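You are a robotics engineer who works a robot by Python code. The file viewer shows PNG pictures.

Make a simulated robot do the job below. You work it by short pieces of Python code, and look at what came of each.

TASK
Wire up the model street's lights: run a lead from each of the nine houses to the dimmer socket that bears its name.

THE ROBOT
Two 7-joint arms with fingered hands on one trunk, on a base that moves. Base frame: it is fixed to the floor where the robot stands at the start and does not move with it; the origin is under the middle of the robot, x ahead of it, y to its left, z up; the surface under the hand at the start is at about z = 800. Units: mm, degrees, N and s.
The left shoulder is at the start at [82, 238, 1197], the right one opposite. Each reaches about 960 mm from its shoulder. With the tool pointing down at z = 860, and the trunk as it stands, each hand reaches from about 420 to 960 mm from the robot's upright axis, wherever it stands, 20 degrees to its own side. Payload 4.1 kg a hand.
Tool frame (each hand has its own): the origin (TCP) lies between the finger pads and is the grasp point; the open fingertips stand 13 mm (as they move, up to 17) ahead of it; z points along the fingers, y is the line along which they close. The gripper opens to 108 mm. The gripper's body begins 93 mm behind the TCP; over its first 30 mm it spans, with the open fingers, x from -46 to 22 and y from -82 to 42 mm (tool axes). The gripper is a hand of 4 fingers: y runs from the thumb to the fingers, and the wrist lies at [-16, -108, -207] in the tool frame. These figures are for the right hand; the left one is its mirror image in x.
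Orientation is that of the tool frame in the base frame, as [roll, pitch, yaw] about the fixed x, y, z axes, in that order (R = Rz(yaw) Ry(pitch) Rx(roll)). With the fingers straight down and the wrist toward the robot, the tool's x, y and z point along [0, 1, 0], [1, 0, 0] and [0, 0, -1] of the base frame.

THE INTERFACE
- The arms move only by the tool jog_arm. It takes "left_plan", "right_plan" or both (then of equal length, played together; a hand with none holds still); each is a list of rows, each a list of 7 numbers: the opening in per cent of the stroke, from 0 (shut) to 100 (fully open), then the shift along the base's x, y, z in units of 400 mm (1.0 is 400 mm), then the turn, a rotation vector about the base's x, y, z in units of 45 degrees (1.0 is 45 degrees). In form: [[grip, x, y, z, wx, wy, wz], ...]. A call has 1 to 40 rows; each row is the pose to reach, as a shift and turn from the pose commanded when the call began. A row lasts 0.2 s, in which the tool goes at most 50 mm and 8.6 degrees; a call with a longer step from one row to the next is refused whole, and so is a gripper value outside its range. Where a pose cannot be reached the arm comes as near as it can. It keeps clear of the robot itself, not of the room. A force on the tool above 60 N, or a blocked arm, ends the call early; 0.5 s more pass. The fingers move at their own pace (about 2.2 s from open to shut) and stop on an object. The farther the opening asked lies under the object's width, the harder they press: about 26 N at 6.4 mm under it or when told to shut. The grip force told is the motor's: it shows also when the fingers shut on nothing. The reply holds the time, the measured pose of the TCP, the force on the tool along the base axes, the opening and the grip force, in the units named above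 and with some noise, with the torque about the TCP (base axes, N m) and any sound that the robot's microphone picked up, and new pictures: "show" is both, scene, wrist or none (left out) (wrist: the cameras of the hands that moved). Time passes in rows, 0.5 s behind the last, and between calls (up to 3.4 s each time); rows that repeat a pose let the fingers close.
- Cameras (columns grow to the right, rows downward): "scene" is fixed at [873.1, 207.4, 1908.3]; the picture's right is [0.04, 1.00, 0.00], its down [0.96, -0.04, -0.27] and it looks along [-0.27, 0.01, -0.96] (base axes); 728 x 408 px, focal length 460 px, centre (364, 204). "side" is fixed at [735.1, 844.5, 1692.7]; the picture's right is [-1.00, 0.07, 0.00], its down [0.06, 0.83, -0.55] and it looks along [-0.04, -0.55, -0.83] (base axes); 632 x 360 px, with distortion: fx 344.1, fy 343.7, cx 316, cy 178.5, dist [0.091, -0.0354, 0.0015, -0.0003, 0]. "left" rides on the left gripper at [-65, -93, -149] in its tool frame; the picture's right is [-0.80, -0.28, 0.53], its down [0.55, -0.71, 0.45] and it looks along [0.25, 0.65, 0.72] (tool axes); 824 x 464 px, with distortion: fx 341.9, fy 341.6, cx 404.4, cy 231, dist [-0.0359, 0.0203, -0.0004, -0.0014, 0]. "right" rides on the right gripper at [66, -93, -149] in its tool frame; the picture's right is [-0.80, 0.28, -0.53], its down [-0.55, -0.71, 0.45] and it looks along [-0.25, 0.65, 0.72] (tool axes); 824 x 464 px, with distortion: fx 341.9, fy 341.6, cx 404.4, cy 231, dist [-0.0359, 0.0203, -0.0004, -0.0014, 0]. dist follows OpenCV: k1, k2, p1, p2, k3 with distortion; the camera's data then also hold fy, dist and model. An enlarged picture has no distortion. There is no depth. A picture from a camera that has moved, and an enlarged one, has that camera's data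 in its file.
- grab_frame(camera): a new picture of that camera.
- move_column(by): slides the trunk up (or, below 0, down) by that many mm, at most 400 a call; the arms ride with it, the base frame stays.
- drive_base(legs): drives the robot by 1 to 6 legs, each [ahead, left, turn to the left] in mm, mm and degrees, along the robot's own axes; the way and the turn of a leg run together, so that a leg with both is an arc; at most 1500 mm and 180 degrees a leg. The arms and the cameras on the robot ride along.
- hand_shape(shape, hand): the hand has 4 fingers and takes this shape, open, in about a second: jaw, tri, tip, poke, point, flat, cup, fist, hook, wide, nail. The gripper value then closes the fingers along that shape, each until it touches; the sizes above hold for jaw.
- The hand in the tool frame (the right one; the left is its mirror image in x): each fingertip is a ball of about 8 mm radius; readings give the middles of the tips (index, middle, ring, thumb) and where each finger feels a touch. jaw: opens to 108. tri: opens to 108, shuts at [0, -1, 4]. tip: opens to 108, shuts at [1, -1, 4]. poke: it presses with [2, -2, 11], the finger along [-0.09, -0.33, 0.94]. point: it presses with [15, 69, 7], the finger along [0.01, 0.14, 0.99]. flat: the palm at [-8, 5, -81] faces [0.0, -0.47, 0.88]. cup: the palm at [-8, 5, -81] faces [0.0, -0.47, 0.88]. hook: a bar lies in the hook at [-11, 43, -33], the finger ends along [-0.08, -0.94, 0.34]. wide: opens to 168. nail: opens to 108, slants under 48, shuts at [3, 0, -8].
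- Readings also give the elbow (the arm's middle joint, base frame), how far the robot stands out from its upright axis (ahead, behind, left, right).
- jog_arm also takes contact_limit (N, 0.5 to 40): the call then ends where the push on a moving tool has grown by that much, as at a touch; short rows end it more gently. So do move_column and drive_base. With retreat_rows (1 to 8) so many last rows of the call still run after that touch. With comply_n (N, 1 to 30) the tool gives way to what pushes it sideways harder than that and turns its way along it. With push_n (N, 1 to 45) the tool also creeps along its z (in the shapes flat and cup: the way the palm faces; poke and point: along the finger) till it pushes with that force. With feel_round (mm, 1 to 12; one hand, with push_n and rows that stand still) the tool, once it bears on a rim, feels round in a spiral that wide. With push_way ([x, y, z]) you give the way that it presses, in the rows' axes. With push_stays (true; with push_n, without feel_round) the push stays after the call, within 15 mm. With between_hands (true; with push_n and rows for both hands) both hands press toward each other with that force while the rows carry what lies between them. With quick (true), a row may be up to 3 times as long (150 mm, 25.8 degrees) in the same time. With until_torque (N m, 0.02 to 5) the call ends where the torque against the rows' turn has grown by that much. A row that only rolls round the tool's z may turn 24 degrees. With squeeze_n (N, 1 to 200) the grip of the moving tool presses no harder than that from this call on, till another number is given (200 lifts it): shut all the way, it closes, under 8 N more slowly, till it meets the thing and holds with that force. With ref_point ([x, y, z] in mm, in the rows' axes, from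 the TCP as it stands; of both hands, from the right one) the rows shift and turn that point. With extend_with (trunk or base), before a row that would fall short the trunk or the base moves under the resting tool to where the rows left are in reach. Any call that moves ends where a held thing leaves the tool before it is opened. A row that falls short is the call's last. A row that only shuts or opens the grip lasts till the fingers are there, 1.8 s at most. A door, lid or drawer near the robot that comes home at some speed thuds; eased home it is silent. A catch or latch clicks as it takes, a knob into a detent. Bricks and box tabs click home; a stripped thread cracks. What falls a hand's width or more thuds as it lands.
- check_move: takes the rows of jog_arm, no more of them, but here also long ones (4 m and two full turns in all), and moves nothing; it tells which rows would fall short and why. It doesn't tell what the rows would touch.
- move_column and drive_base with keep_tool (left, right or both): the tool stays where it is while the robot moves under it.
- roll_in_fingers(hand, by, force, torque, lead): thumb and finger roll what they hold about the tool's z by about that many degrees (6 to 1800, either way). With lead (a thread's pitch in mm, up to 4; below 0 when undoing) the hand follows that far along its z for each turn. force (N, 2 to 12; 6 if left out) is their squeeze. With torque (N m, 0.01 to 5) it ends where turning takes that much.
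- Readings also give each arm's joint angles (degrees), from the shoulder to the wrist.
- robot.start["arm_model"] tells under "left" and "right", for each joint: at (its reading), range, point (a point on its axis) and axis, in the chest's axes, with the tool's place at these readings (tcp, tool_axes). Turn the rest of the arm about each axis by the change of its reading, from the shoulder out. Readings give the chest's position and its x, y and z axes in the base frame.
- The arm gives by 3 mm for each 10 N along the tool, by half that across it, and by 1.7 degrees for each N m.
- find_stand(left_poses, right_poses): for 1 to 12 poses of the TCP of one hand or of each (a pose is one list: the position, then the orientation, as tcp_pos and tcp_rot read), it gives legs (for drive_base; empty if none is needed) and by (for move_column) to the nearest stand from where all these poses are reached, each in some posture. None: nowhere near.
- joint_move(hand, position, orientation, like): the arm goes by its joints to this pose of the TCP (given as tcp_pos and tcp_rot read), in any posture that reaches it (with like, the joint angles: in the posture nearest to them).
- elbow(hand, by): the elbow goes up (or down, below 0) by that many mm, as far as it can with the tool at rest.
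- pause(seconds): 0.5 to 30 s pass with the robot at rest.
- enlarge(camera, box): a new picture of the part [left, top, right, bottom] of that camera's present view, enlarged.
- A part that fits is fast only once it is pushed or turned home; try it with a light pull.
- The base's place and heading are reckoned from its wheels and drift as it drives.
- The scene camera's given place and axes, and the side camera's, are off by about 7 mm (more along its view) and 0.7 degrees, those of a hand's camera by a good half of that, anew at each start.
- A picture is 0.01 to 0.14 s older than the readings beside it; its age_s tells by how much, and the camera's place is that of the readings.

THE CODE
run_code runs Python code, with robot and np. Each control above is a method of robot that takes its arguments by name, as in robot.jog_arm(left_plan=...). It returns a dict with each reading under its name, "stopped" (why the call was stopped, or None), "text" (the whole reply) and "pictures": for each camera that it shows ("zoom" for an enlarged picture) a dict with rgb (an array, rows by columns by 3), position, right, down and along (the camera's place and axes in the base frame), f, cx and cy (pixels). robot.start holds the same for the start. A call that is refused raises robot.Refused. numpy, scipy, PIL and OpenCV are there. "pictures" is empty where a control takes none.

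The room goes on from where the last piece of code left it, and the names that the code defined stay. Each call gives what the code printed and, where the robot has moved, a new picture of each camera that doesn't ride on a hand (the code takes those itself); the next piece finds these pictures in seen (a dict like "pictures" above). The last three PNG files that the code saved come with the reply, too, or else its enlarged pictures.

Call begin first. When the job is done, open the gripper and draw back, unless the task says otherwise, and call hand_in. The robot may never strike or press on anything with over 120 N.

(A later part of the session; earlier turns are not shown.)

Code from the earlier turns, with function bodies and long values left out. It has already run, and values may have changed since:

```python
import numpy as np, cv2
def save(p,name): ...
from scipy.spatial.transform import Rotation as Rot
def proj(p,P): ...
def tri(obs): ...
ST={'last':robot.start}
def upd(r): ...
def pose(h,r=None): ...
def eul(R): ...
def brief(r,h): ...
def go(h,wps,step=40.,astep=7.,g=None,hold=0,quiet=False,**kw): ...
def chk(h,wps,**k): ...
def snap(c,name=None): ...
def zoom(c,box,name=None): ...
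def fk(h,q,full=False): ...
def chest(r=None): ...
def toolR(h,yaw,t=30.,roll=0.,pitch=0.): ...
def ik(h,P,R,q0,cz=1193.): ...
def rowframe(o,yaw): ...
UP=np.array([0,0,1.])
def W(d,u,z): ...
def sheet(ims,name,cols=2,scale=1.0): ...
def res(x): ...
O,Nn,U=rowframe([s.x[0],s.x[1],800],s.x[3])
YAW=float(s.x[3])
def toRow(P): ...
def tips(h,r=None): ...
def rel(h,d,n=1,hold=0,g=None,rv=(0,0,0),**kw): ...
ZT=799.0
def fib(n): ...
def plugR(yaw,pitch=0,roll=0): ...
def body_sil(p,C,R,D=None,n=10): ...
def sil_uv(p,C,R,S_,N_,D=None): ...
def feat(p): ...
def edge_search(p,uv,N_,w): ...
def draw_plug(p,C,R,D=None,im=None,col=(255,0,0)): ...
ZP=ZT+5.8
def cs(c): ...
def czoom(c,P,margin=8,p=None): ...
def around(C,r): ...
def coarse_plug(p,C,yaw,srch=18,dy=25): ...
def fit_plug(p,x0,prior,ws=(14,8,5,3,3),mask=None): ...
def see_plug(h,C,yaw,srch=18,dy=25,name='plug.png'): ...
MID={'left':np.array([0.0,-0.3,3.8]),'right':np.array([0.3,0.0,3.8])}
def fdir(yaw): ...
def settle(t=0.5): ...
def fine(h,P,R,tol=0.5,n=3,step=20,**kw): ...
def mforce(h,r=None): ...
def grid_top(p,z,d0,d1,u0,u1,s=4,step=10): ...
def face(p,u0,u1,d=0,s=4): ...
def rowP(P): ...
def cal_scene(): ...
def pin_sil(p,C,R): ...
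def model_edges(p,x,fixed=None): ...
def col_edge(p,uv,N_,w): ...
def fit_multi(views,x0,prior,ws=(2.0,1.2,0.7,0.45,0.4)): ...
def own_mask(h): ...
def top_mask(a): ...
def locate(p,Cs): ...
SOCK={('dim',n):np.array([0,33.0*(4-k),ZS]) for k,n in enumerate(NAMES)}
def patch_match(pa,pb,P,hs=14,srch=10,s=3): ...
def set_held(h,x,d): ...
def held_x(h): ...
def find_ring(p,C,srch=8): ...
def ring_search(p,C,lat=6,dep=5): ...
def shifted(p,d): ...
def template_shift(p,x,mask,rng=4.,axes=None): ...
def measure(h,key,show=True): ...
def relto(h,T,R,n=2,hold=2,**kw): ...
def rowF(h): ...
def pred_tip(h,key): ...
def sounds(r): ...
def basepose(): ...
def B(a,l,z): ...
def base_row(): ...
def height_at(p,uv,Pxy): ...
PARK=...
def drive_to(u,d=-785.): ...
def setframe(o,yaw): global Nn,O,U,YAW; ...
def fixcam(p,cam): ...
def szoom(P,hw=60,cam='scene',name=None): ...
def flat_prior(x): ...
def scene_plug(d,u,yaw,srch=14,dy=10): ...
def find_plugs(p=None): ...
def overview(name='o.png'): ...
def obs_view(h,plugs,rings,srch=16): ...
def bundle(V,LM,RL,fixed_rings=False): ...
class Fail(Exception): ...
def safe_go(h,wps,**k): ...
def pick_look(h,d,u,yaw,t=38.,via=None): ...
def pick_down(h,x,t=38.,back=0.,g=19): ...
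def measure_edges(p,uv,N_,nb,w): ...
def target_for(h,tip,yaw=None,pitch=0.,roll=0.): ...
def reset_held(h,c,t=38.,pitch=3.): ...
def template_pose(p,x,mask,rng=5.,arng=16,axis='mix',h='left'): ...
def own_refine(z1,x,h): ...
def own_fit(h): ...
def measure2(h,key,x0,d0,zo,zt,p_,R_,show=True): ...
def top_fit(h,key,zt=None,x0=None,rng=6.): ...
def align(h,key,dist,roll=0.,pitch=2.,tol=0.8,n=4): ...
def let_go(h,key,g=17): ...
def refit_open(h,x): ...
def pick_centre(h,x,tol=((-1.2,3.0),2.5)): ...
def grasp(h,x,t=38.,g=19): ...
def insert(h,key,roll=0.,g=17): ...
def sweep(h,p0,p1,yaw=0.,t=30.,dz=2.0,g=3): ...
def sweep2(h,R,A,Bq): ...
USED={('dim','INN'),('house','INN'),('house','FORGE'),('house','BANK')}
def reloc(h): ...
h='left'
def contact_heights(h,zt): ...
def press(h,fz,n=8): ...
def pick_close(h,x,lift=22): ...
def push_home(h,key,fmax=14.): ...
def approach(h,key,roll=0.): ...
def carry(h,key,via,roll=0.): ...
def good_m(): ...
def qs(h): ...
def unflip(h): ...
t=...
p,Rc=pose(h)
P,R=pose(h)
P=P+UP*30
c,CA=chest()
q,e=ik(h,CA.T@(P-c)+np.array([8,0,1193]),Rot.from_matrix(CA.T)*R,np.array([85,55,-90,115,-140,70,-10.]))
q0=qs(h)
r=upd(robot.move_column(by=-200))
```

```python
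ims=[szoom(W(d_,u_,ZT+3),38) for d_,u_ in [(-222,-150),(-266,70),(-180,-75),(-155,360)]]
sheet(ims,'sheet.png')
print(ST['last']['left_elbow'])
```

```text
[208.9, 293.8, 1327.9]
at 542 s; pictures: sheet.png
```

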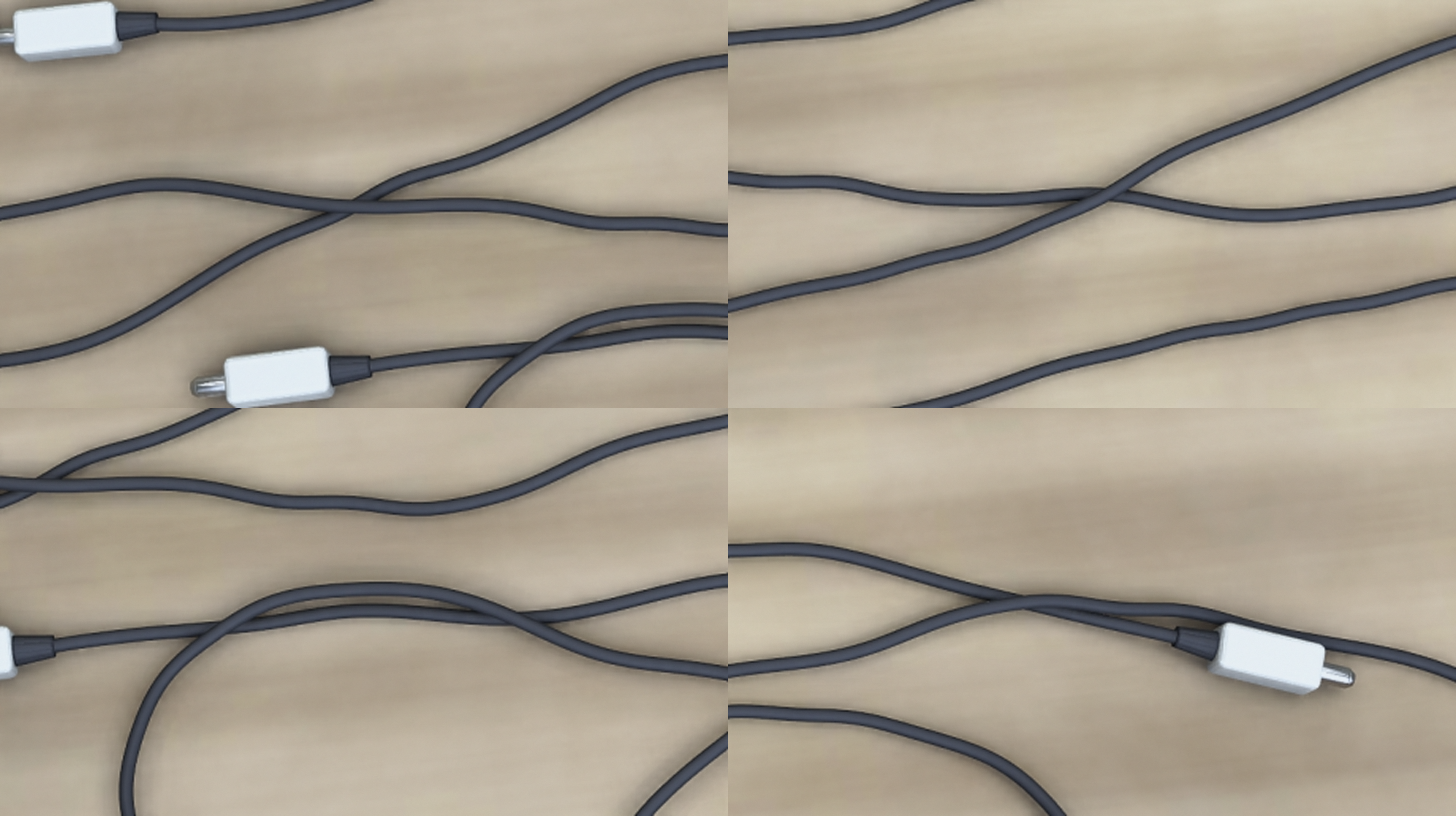

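```python
def elbow_to(h,z=1170):
    e=ST['last'][h+'_elbow'][2]
    if abs(e-z)>30: r=upd(robot.elbow(hand=h,by=float(z-e)))
    print('elbow',ST['last'][h+'_elbow'],qs(h))
PR=2.5
def pick_look(h,d,u,yaw,t=38.,via=None,elb=1170):
    C=W(d,u,ZP); f=fdir(YAW+yaw); R=toolR(h,YAW+yaw,t,PR); Hh=C-f*38+UP*32
    p,Rc=pose(h); wps=list(via or []); sg=1 if h=='left' else -1
    top=np.r_[Hh[:2],max(Hh[2]+45,min(p[2],900))]
    ym=yaw+sg*40 if abs(yaw)>60 else yaw
    safe_go(h,wps+[(top+UP*15,toolR(h,YAW+ym,t))],g=21,quiet=True)
    if elb: elbow_to(h,elb)
    safe_go(h,[(top,R),(Hh,R)],g=21,quiet=True,hold=1); settle(); print(qs(h))
    x,z=see_plug(h,C,YAW+yaw,10,15); return x
def pick_down(h,x,t=38.,back=0.,g=19):
    f=fdir(x[3]); R=toolR(h,x[3],t,PR); T=x[:3]-R.apply(MID[h])-f*back
    T[2]=ZT+32; safe_go(h,[(T,R)],g=g,step=15,quiet=True,hold=1); fine(h,T,R,0.8,2)
    T[2]=ZT+16.5; r=go(h,[(T,R)],step=4,contact_limit=4,quiet=True,hold=2)
    for i in range(10):
        if mforce(h)[2]>0.7 and i>0: break
        e=T-pose(h)[0]; r=rel(h,[np.clip(e[0],-1,1)*.7,np.clip(e[1],-1,1)*.7,-0.9 if mforce(h)[2]<0.7 or i>0 else 0],hold=3)
    p,R=pose(h); print('down: tcp z %.1f'%p[2],'F',rowF(h),'err',(T-p)[:2],'touch',ST['last'].get(h+'_touch'))
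    if p[2]>816.8: raise Fail('fingers stand high')
    return p[2]
def grasp(h,x,t=38.,g=19,lift=22):
    pick_down(h,x,t,back=0.8,g=g); x=pick_centre(h,x); pick_close(h,x,lift)
h='left'
safe_go(h,[(W(-250,-110,980),toolR(h,YAW-30,30))],quiet=True)
r=drive_to(-260); reloc(h)
x=pick_look(h,-180,-174,-90); grasp(h,x,g=17,lift=14)
```

```text
base (array([-787.83, -264.17]), -0.1866711663728733) None
reloc 6 rings; shift d,u 1.0 0.8 yaw 0.24
elbow [462.5, 383.3, 1169.5] [  69.7   57.9  -75.5  123.2 -151.1   77.8  -37.1]
[  70.2   62.7  -91.9  102.  -135.6   18.7  -78.7]
plug row [-182.17 -174.15  804.8 ] yaw-row -89.5 score 0.94 inl 0.88
down: tcp z 814.4 F [-0.29  0.29  0.93] err [-0.85 -0.39] touch [[5.5, 16.7, 13.3], None, None, None]
plug ahead 2.2 left -1.7
pre-closed 12.7 z 813.8 -> 814.1 [-0.76  0.59  4.47] [[4.8, 14.9, 12.5], None, None, None]
closed 7.0 12.0 z 813.3 -> 813.3 F [0.87 0.28 3.59] contact heights [7.2, 11.4]
lifted 6.1 9.1 in tool [ 0.63 -1.89 10.44] pitch -0.1 score 0.63 F [-0.01 -0.07  0.09]
at 567 s; pictures: scene, side, plug.png, plug2.png
```

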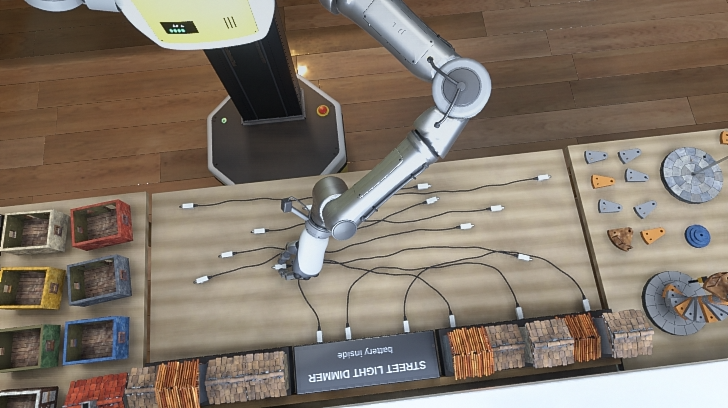

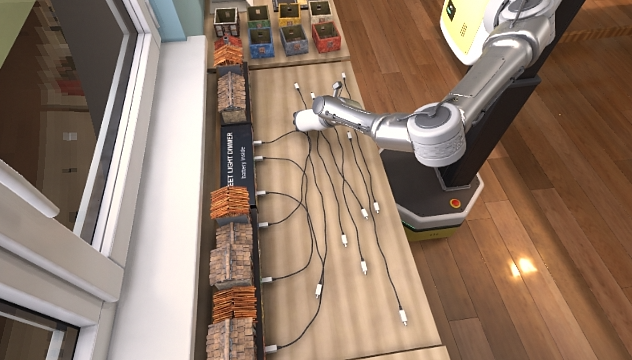

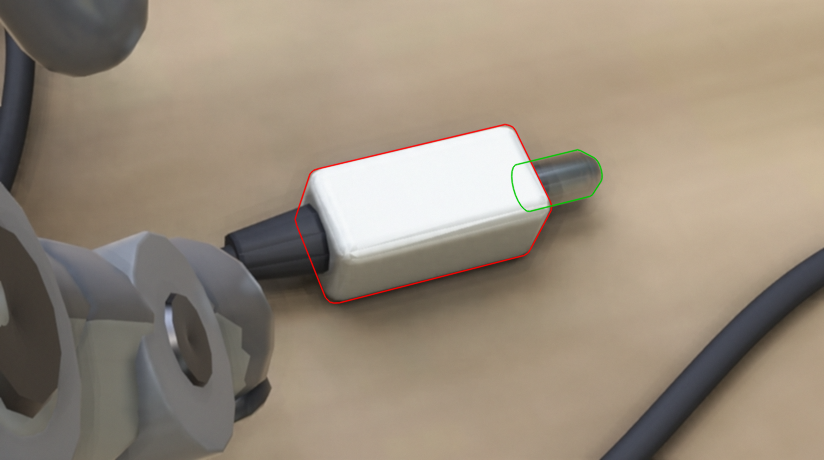

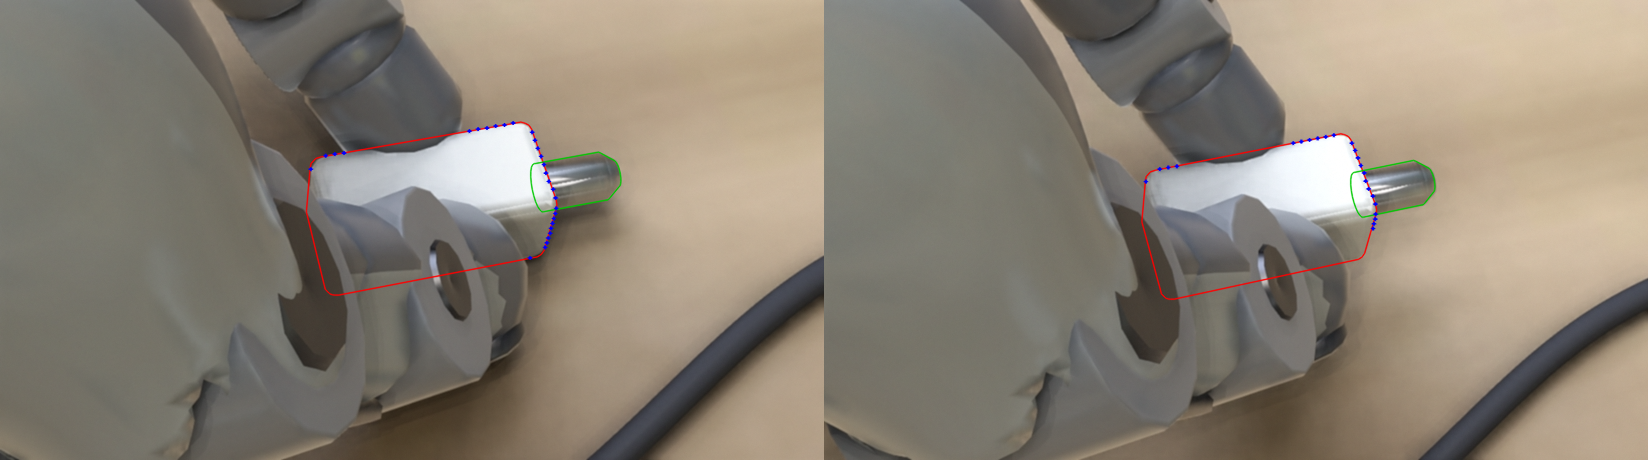

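```python
PR=1.2
safe_go(h,[(W(-240,-165,830),None),(W(-245,-140,850),toolR(h,YAW-75,38))],step=15,hold=1)
zoom('scene',[230,200,470,335],'zs.png'); zoom('side',[230,80,390,170],'zd.png')
```

```text
[569s] left pos [644.4  35.1 849.8] rot [179.9  37.9 108.8] F [-0.3 -0.2 -0.4] open 5.4 gf 8.9 stopped: None
at 569 s; pictures: scene, side, zs.png, zd.png
```

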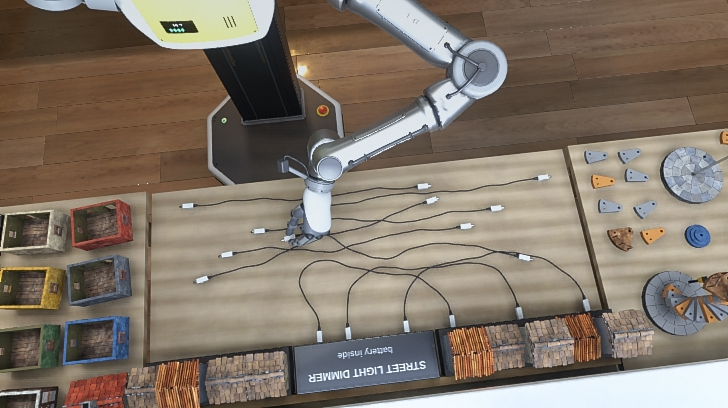

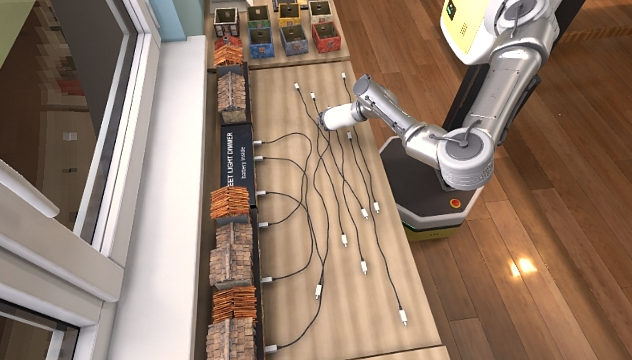

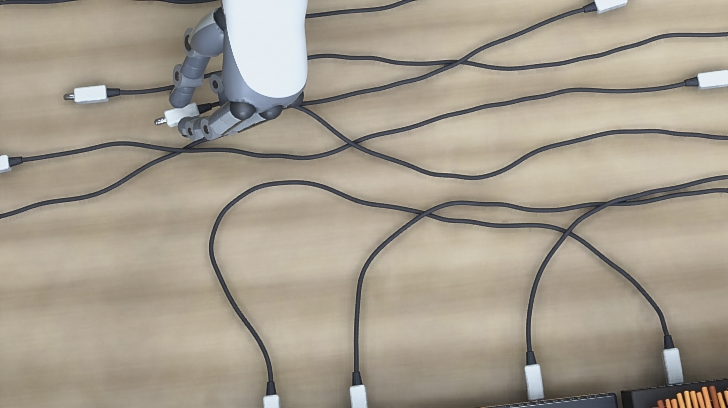

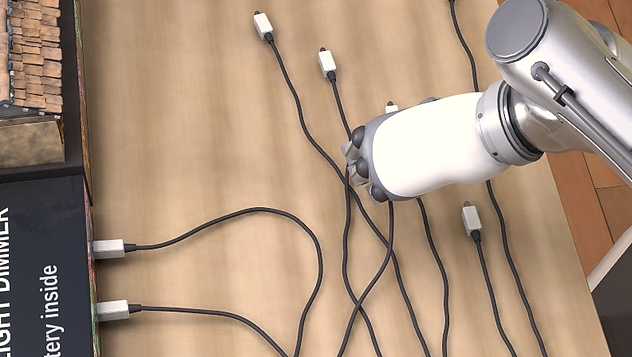

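```python
key=('dim','JAIL')
carry(h,key,[(W(-190,-110,868),toolR(h,YAW-45,38)),(W(-135,-20,868),toolR(h,YAW-10,38))])
insert(h,key,g=14); USED.add(key)
safe_go(h,[(W(-200,60,950),toolR(h,YAW-20,35)),(W(-330,110,1020),toolR(h,YAW-30,25))],quiet=True,g=21)
overview()
```

```text
carried; in tool [ 0.59 -1.47 10.23] yaw -0.3 pitch 3.9 score 0.60 6.6 [66.8, 50.8, -79.4, 94.5, -149.2, 94.7, -11.3]
tip-socket (d,u,z) [-24.97   1.08   4.11] yaw -1.5 pitch 3.5 roll 0.7 | ring 0.97 own 0.61 top 0.81 res 0.2 shift [ 1.54  1.13 -1.91] in tool [ 2.26 -0.99  8.93]
tip-socket (d,u,z) [-11.32  -1.16  -1.29] yaw -2.0 pitch 2.0 roll 0.3 | ring 0.95 own 0.60 top 0.81 res 0.1 shift [ 1.21  1.72 -0.94] in tool [ 2.27 -2.41 10.3 ]
tip-socket (d,u,z) [-11.14   0.63  -0.03] yaw 0.6 pitch 1.8 roll 0.6 | ring 0.94 own 0.55 top 0.82 res 0.2 shift [ 1.96  0.9  -1.32] in tool [ 2.8 -0.4  9.1]
4 [ 1.45  0.18 -0.23] F [-1.82  0.42 -0.11]  6.6 10.1 [] 
5 [ 3.12  1.18 -0.43] F [-3.12  0.47  0.21]  5.9 19.4 [] 
6 [ 2.47  0.71 -1.38] F [-4.54  0.69  0.48] depth 3.6 u 0.2 yaw -0.6 5.4 19.3 [] 
7 [ 4.67  2.18 -1.98] F [-6.54  0.52  1.05] depth 4.5 u 0.1 yaw -1.0 5.5 18.9 [] 
8 [ 5.64  0.11 -2.38] F [-8.9  -0.39  1.79] depth 5.2 u 0.3 yaw 0.7 5.0 24.9 [] 
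9 [ 7.19  0.92 -1.58] F [-10.49  -0.56   2.73] depth 5.8 u 0.4 yaw 0.6 5.1 24.8 [] 
10 [ 7.86 -0.02 -2.99] F [-8.99  0.13  3.35] depth 6.8 u 0.2 yaw 0.9 5.1 24.5 [] 
11 [10.15 -0.27 -2.99] F [-8.48  0.78  3.45] depth 8.7 u 0.0 yaw 0.7 5.0 24.7 ['heard: snap'] 
12 [ 9.84 -0.05 -3.58] F [-10.4    0.55   3.72] depth 9.2 u 0.1 yaw 0.5 5.0 24.9 [] 
pull [ 2.22 -1.32  0.82] depth 9.3 []
open 15.5 [ 0.17 -0.43  0.64] None
seated depth 9.2 u 0.1 yaw -0.8
at 612 s; pictures: scene, side, pre.png, m.png, o.png
```

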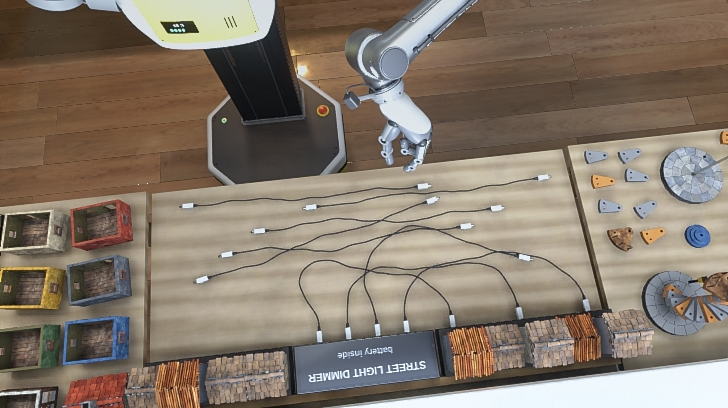

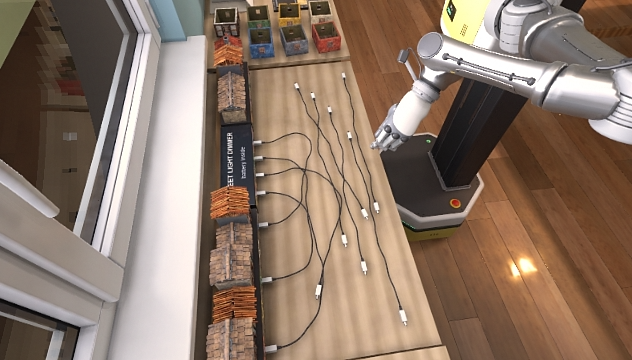

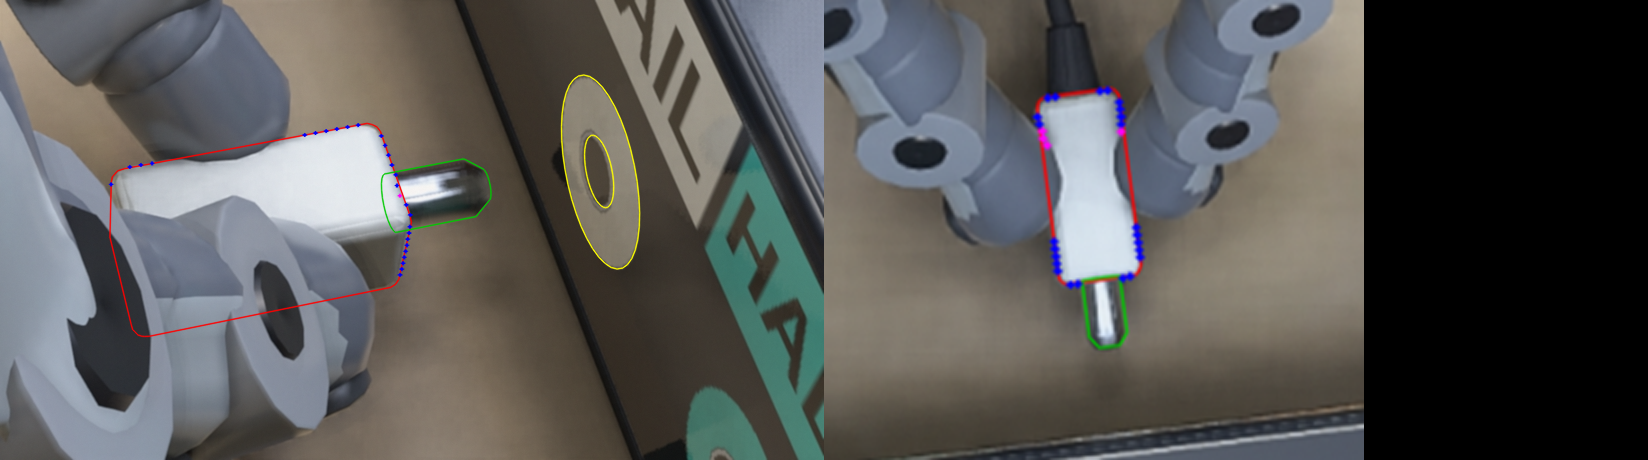

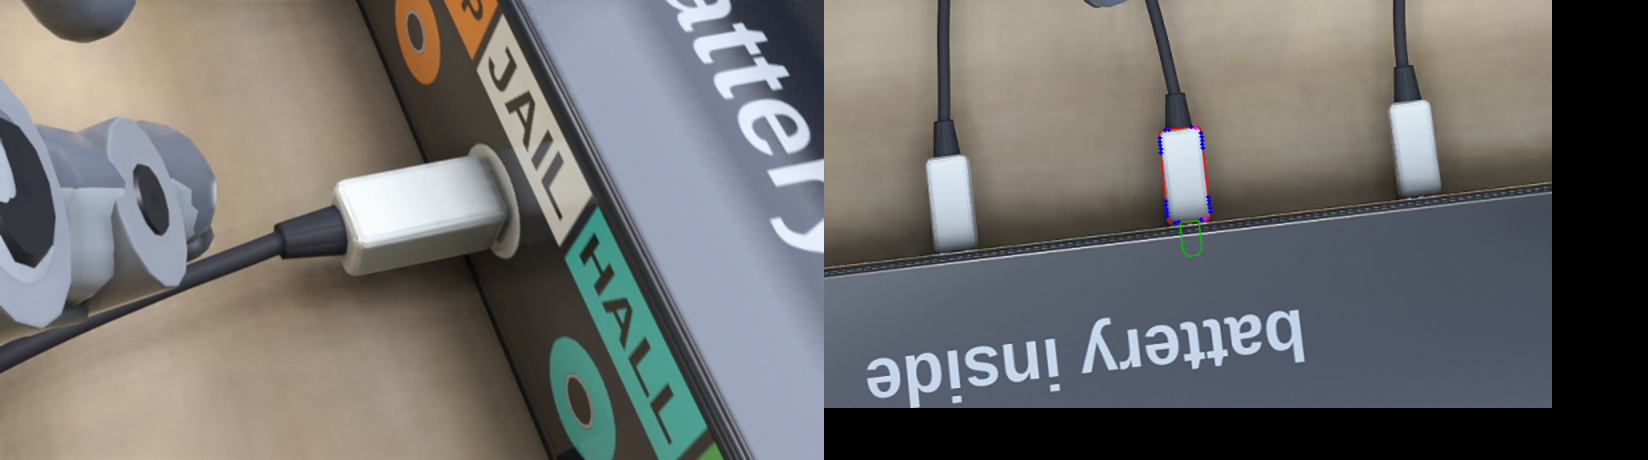

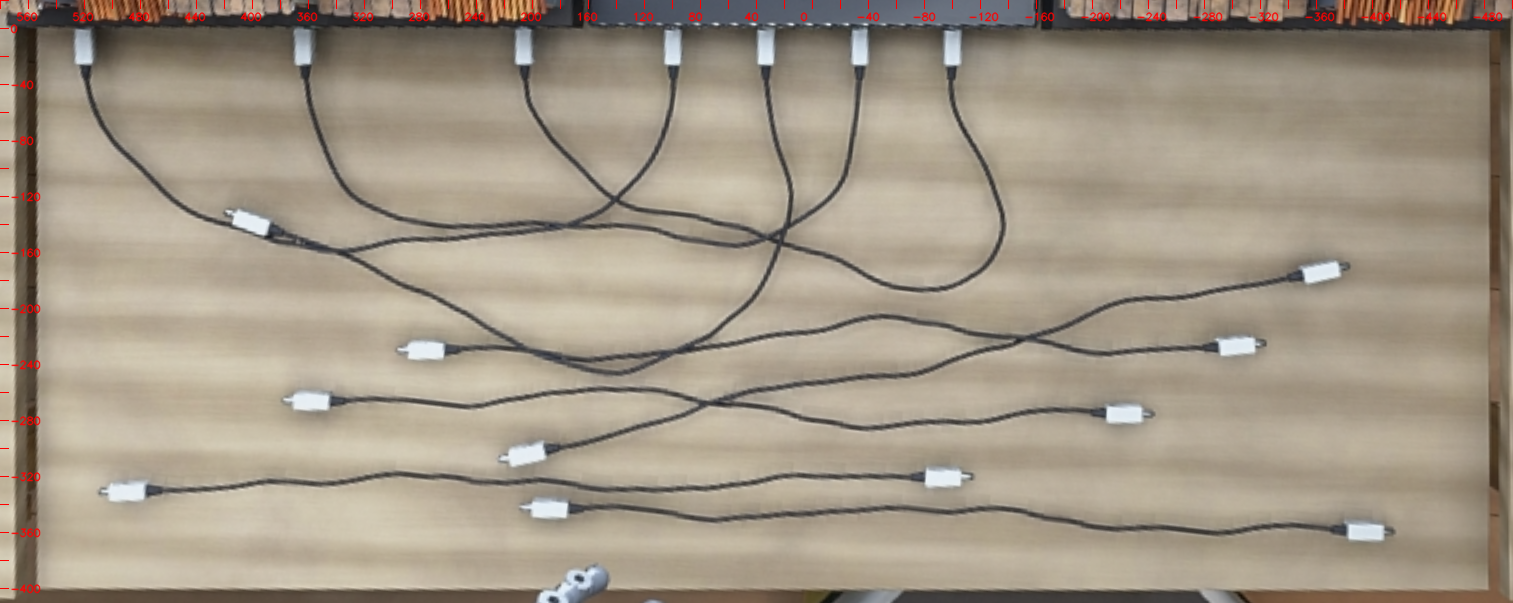

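```python
safe_go('left',[PARK['left']()],g=21,quiet=True); print(qs('left'))
h='right'
r=drive_to(600)
def look_pose(h):
    sg=1 if h=='left' else -1
    safe_go(h,[(B(530,sg*270,1000),toolR(h,YAW-sg*35,30))],g=21,quiet=True)
look_pose(h); save(snap(h),'right.png')
reloc(h)
a,q=scene_plug(-138.5,398.3,69.6); print(a)
f=np.array([np.cos(np.radians(a[2])),np.sin(np.radians(a[2]))]); l=np.array([-f[1],f[0]])
sw=sweep(h,a[:2]+l*20+f*1,a[:2]-l*20,yaw=0,dz=5)
zoom('scene',[460,210,600,300],'zs.png')
```

```text
[ 93.6 107.2 -57.2 135.4 -91.9 101.7 -68.1]
base (array([-782.36,  605.75]), -0.9283493669969545) None
reloc 2 rings; shift d,u 1.3 3.9 yaw -0.59
[-137.67  399.92   69.43]
at 626 s; pictures: scene, side, right.png, zs.png
```

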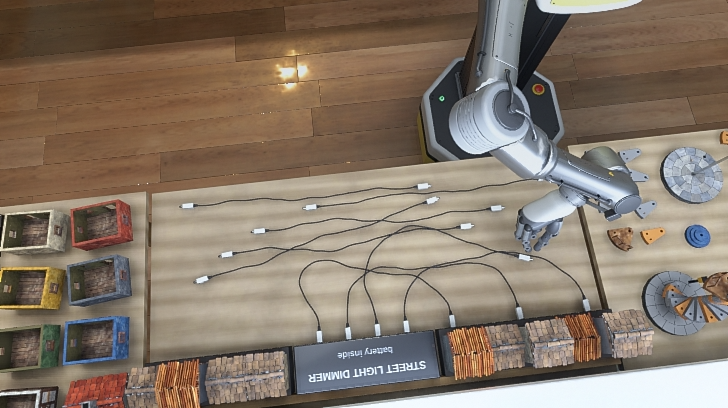

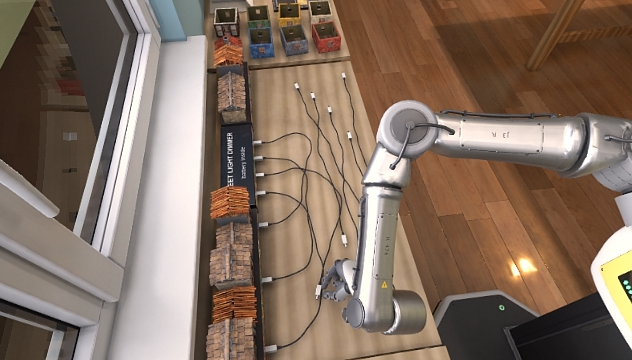

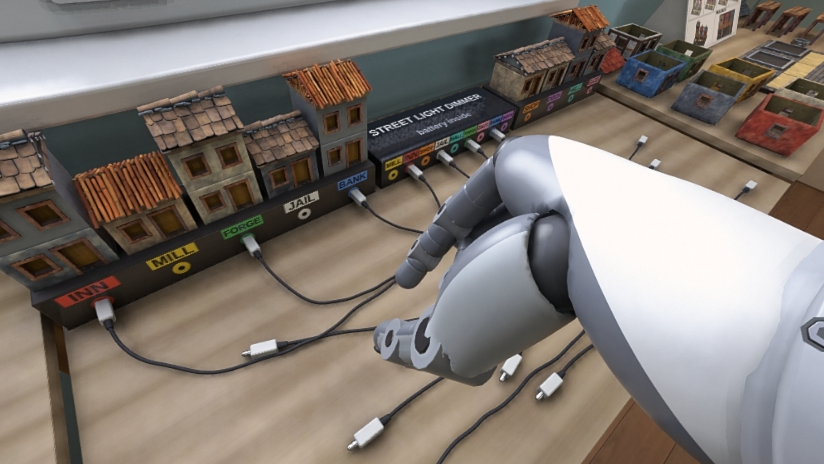

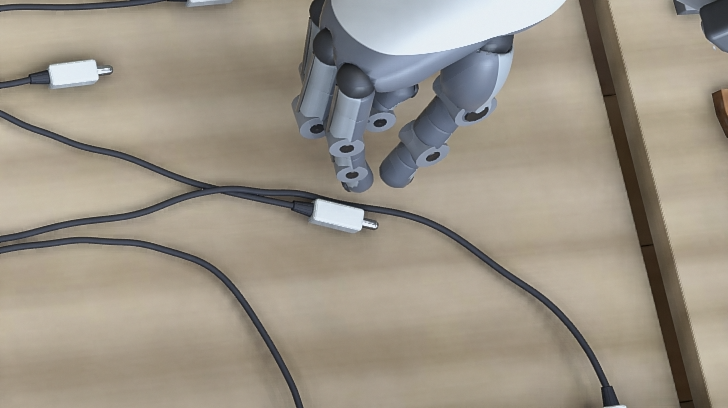

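```python
sweep2(h,*sw)
safe_go(h,[(W(-230,400,930),toolR(h,YAW+30,35))],quiet=True,g=21)
pl=[a for a in find_plugs() if -160<a[0]<-40 and a[1]>300]; print(pl)
zoom('scene',[440,210,620,330],'zs.png')
```

```text
down [-159.8   406.85  817.9 ] [-0.3  -0.37  0.13] None
swept [-121.21  392.59  818.2 ] [ 0.78 -0.44 -0.8 ] None
[array([-104.87,  380.57,   41.81])]
at 634 s; pictures: scene, side, zs.png
```

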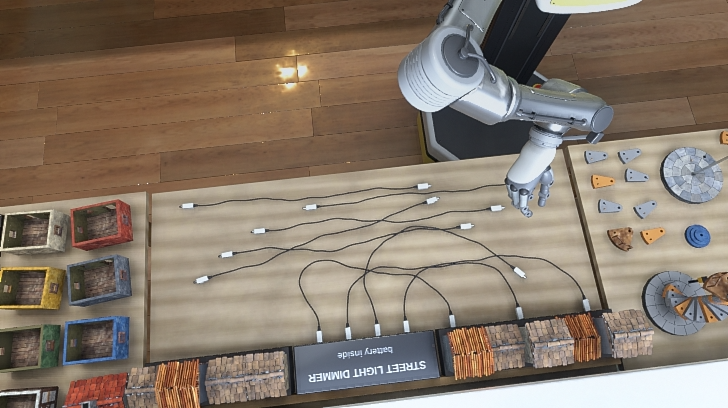

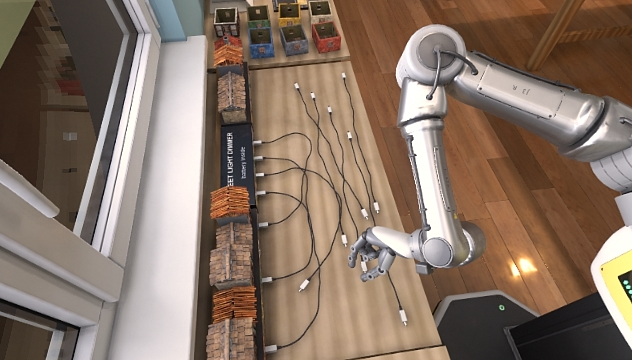

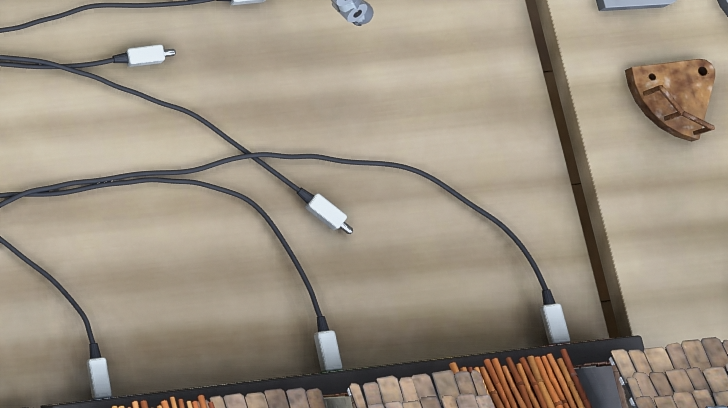

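```python
r=drive_to(520); look_pose(h); reloc(h)
x=pick_look(h,-104.5,381.5,42); grasp(h,x)
key=('house','JAIL')
carry(h,key,[(W(-105,340,842),toolR(h,YAW+15,38))])
insert(h,key); USED.add(key)
safe_go(h,[(W(-200,300,950),toolR(h,YAW+20,35)),(W(-330,230,1020),toolR(h,YAW+30,25))],quiet=True,g=21)
overview()
```

```text
base (array([-782.61,  525.13]), -0.437971694743033) None
reloc 3 rings; shift d,u -1.3 -1.8 yaw -0.09
elbow [466.0, 217.1, 1175.0] [  69.9   58.   -76.   115.4 -150.2   76.6  -36.2]
[  63.1   54.3  -78.5  110.8 -158.5   71.9  -33.3]
plug row [-106.1   380.27  804.8 ] yaw-row 42.6 score 0.9 inl 0.81
down: tcp z 813.5 F [-0.48 -0.25  1.14] err [-0.78 -1.19] touch [None, None, None, [-7.3, -20.6, 11.2]]
plug ahead 1.6 left -0.7
pre-closed 13.3 z 813.1 -> 812.7 [0.1  0.04 4.72] [[-0.7, 8.3, 5.6], None, None, [-5.7, -14.3, 11.2]]
closed 10.2 12.0 z 812.6 -> 812.6 F [-0.62  0.99  4.45] contact heights [9.8, 7.4]
lifted 9.3 8.7 in tool [-0.72 -1.59  9.75] pitch 1.4 score 0.70 F [-0.29  0.05 -0.46]
carried; in tool [-2.47 -3.6  10.18] yaw -1.1 pitch 2.8 score 0.78 8.9 [73.2, 43.0, -85.2, 90.4, -142.4, 97.6, -6.4]
tip-socket (d,u,z) [-25.96  -2.38   3.34] yaw 1.2 pitch 2.0 roll -1.9 | ring 0.97 own 0.83 top 0.77 res 0.6 shift [-2.3  -0.74  0.4 ] in tool [-1.6  -2.14  9.95]
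tip-socket (d,u,z) [-11.04   0.18  -0.04] yaw 1.1 pitch 1.5 roll -0.9 | ring 0.95 own 0.84 top 0.80 res 1.2 shift [-2.93 -0.83 -0.44] in tool [-0.07 -2.38 10.58]
4 [2.62 0.87 1.16] F [-1.97  0.15 -0.03]  10.2 8.3 [] 
5 [ 3.35  1.74 -0.59] F [-2.61  0.03  0.18]  8.6 14.4 [] 
6 [ 4.92  0.86 -1.24] F [-3.3   0.01  0.99]  8.5 14.1 [] 
7 [ 5.95  1.45 -1.34] F [-3.32  2.02  1.31]  8.7 18.8 [] 
8 [ 6.45  1.73 -1.49] F [-6.11  2.48  1.43] depth 4.7 u -0.1 yaw -0.9 8.8 19.2 [] 
9 [ 8.36  0.37 -1.08] F [-8.32  0.71  1.74] depth 5.5 u -0.2 yaw -0.9 8.3 24.2 [] 
10 [ 8.88  0.56 -1.09] F [-9.56  0.15  2.42] depth 5.9 u -0.2 yaw -1.6 8.3 24.9 [] 
11 [11.09  0.65 -0.89] F [-8.39 -0.18  2.5 ] depth 8.6 u 0.0 yaw -0.7 8.3 25.0 ['heard: snap'] 
12 [12.08  0.4  -1.19] F [-9.17  0.43  3.42] depth 10.1 u 1.4 yaw 5.3 8.3 25.0 [] 
pull [ 2.6  -0.87  2.38] depth 10.0 []
open 16.4 [ 0.21 -0.51  0.31] None
seated depth 11.0 u -0.1 yaw -0.7
at 692 s; pictures: scene, side, pre.png, m.png, o.png
```

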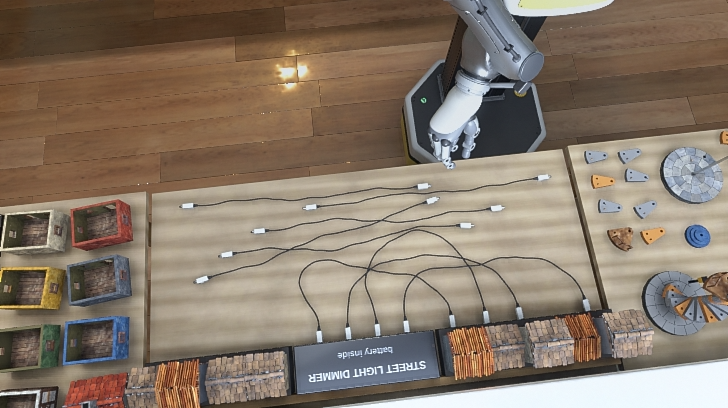

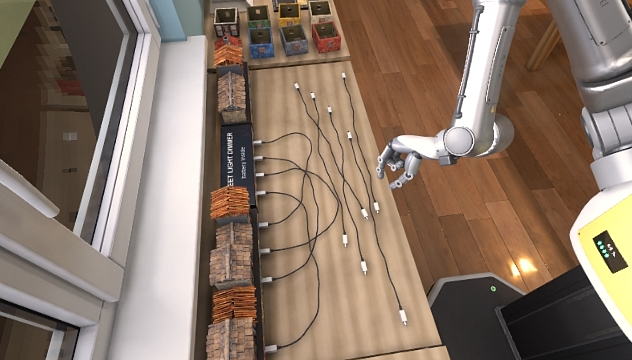

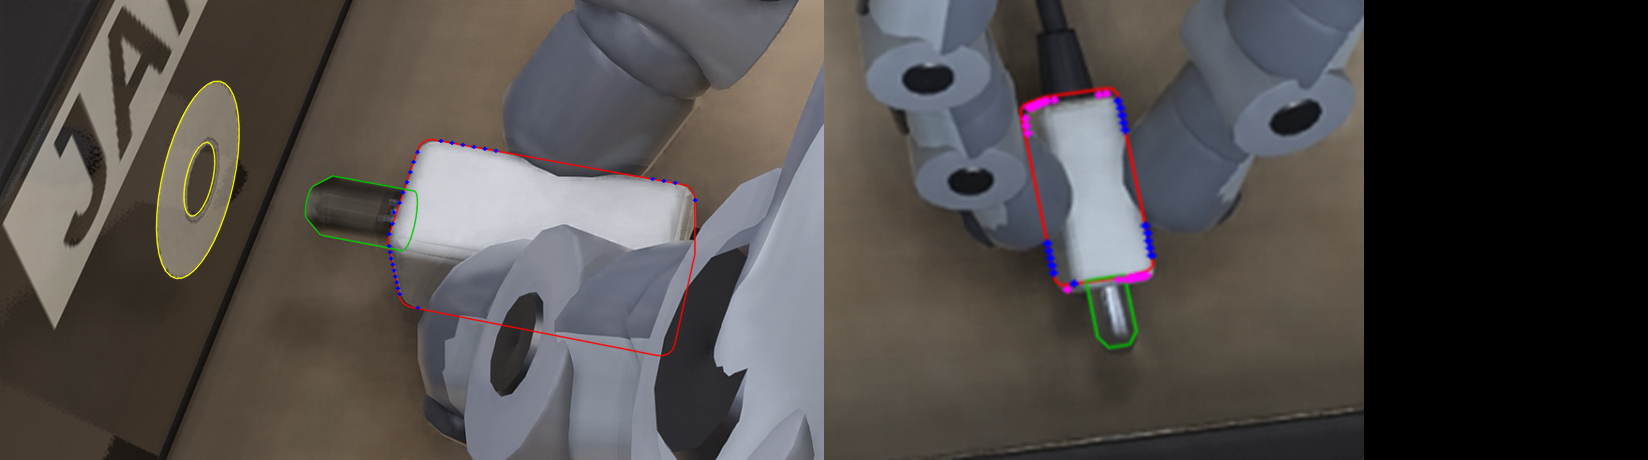

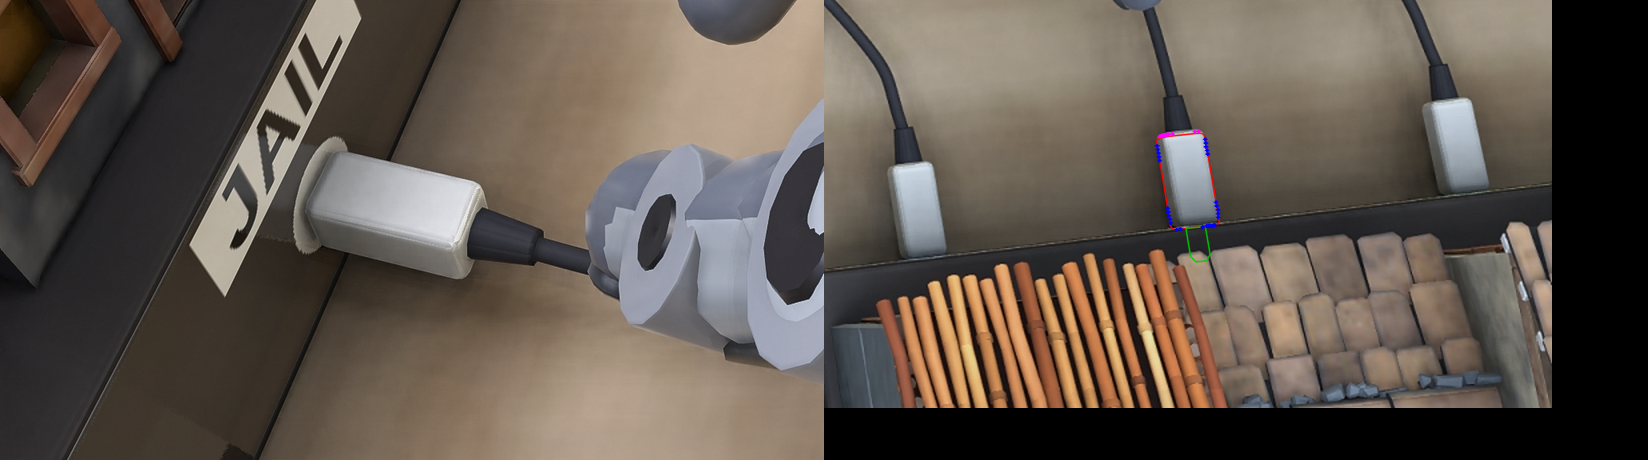

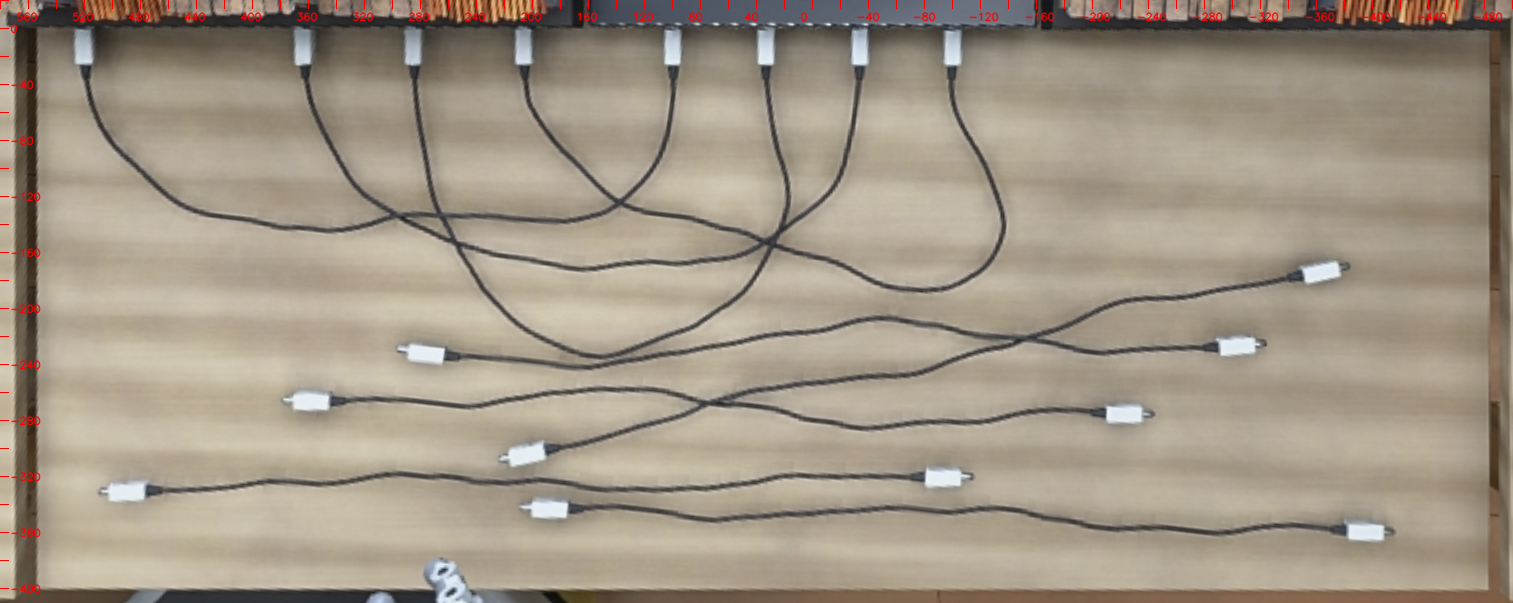

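```python
def reloc(h):
    """correct the frame from free rings and lying plugs in the wrist camera's view"""
    settle(); p=cs(h); H,Wd=p['rgb'].shape[:2]; c=[]
    def vis(P,mx=560):
        if (P-p['position'])@p['along']<60: return False
        uv=proj(p,P)[0]; return 40<uv[0]<Wd-40 and 30<uv[1]<H-30 and np.linalg.norm(P-p['position'])<mx
    c=[a for k,a in SOCK.items() if k not in USED and vis(rowP(a))]
    lm=[]
    for a in find_plugs():
        if a[0]<-30 and vis(W(a[0],a[1],ZP)):
            b,q=scene_plug(*a,srch=6,dy=5)
            if q>0.6: lm.append(b)
    V=obs_view(h,lm,c)
    e=np.array([(toRow(o[4])-c[o[1]])[:2] if o[0]=='ring' else toRow(o[4])[:2]-lm[o[1]][:2] for o in V])
    if len(e)<2: raise Fail('too few marks: %d of %d'%(len(e),len(c)+len(lm)))
    med=np.median(e[:,1]); V=[o for o,ee in zip(V,e) if abs(ee[1]-med)<7]
    (fr,us,dz,cv),_,_=bundle([V],lm,c,True)
    mid=np.mean([toRow(o[4])[1] for o in V]); m=W(0,mid,800); o,n,u=rowframe(O+np.r_[fr[:2],0],YAW+fr[2]); sh=o+u*mid-m
    print('reloc',[o_[0] for o_ in V],'shift d,u',round(sh@Nn,1),round(sh@U,1),'yaw',round(fr[2],2)); setframe(o,YAW+fr[2])
r=drive_to(290); look_pose(h); reloc(h)
x=pick_look(h,-232.5,275.5,86); grasp(h,x,g=17)
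key=('dim','HALL')
carry(h,key,[(W(-225,260,865),None),(W(-190,170,870),toolR(h,YAW+55,38)),(W(-155,60,870),toolR(h,YAW+15,38))])
save(snap(h),'right.png')
```

```text
base (array([-788.59,  286.11]), -0.2505813036301361) None
reloc ['plug', 'ring', 'ring', 'ring', 'ring', 'ring', 'ring'] shift d,u 2.4 -3.3 yaw 0.12
elbow [531.7, 70.5, 1169.3] [  76.2   42.7  -81.5  126.5 -150.9   95.6  -23.1]
[  70.9   55.3  -90.2  117.4 -158.4   41.2  -51.2]
plug row [-234.04  276.09  804.8 ] yaw-row 82.2 score 0.89 inl 0.84
down: tcp z 813.0 F [ 0.12 -0.17  1.57] err [0.15 0.18] touch [None, None, None, [-6.2, -19.3, 12.3]]
plug ahead 1.1 left -0.5
pre-closed 11.0 z 812.7 -> 812.6 [-0.04 -0.02  4.2 ] [[-4.1, 12.5, 10.9], None, None, [-5.2, -14.4, 10.9]]
closed 9.7 11.7 z 812.5 -> 812.5 F [-1.06 -0.28  3.72] contact heights [9.0, 7.0]
lifted 10.1 8.7 in tool [-2.59 -1.17  7.69] pitch 1.6 score 0.54 F [-0.13  0.02 -0.46]
carried; in tool [-0.64 -1.44  8.7 ] yaw 2.6 pitch 2.1 score 0.79 10.1 [67.1, 48.9, -77.8, 91.8, -148.0, 94.6, -14.8]
tip-socket (d,u,z) [-25.09  -1.32   1.01] yaw -0.5 pitch 1.2 roll -1.0 | ring 0.96 own 0.76 top 0.90 res 0.6 shift [ 0.1  -1.15 -1.43] in tool [-1.07 -2.91  9.6 ]
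at 724 s; pictures: scene, side, plug2.png, m.png, right.png
```

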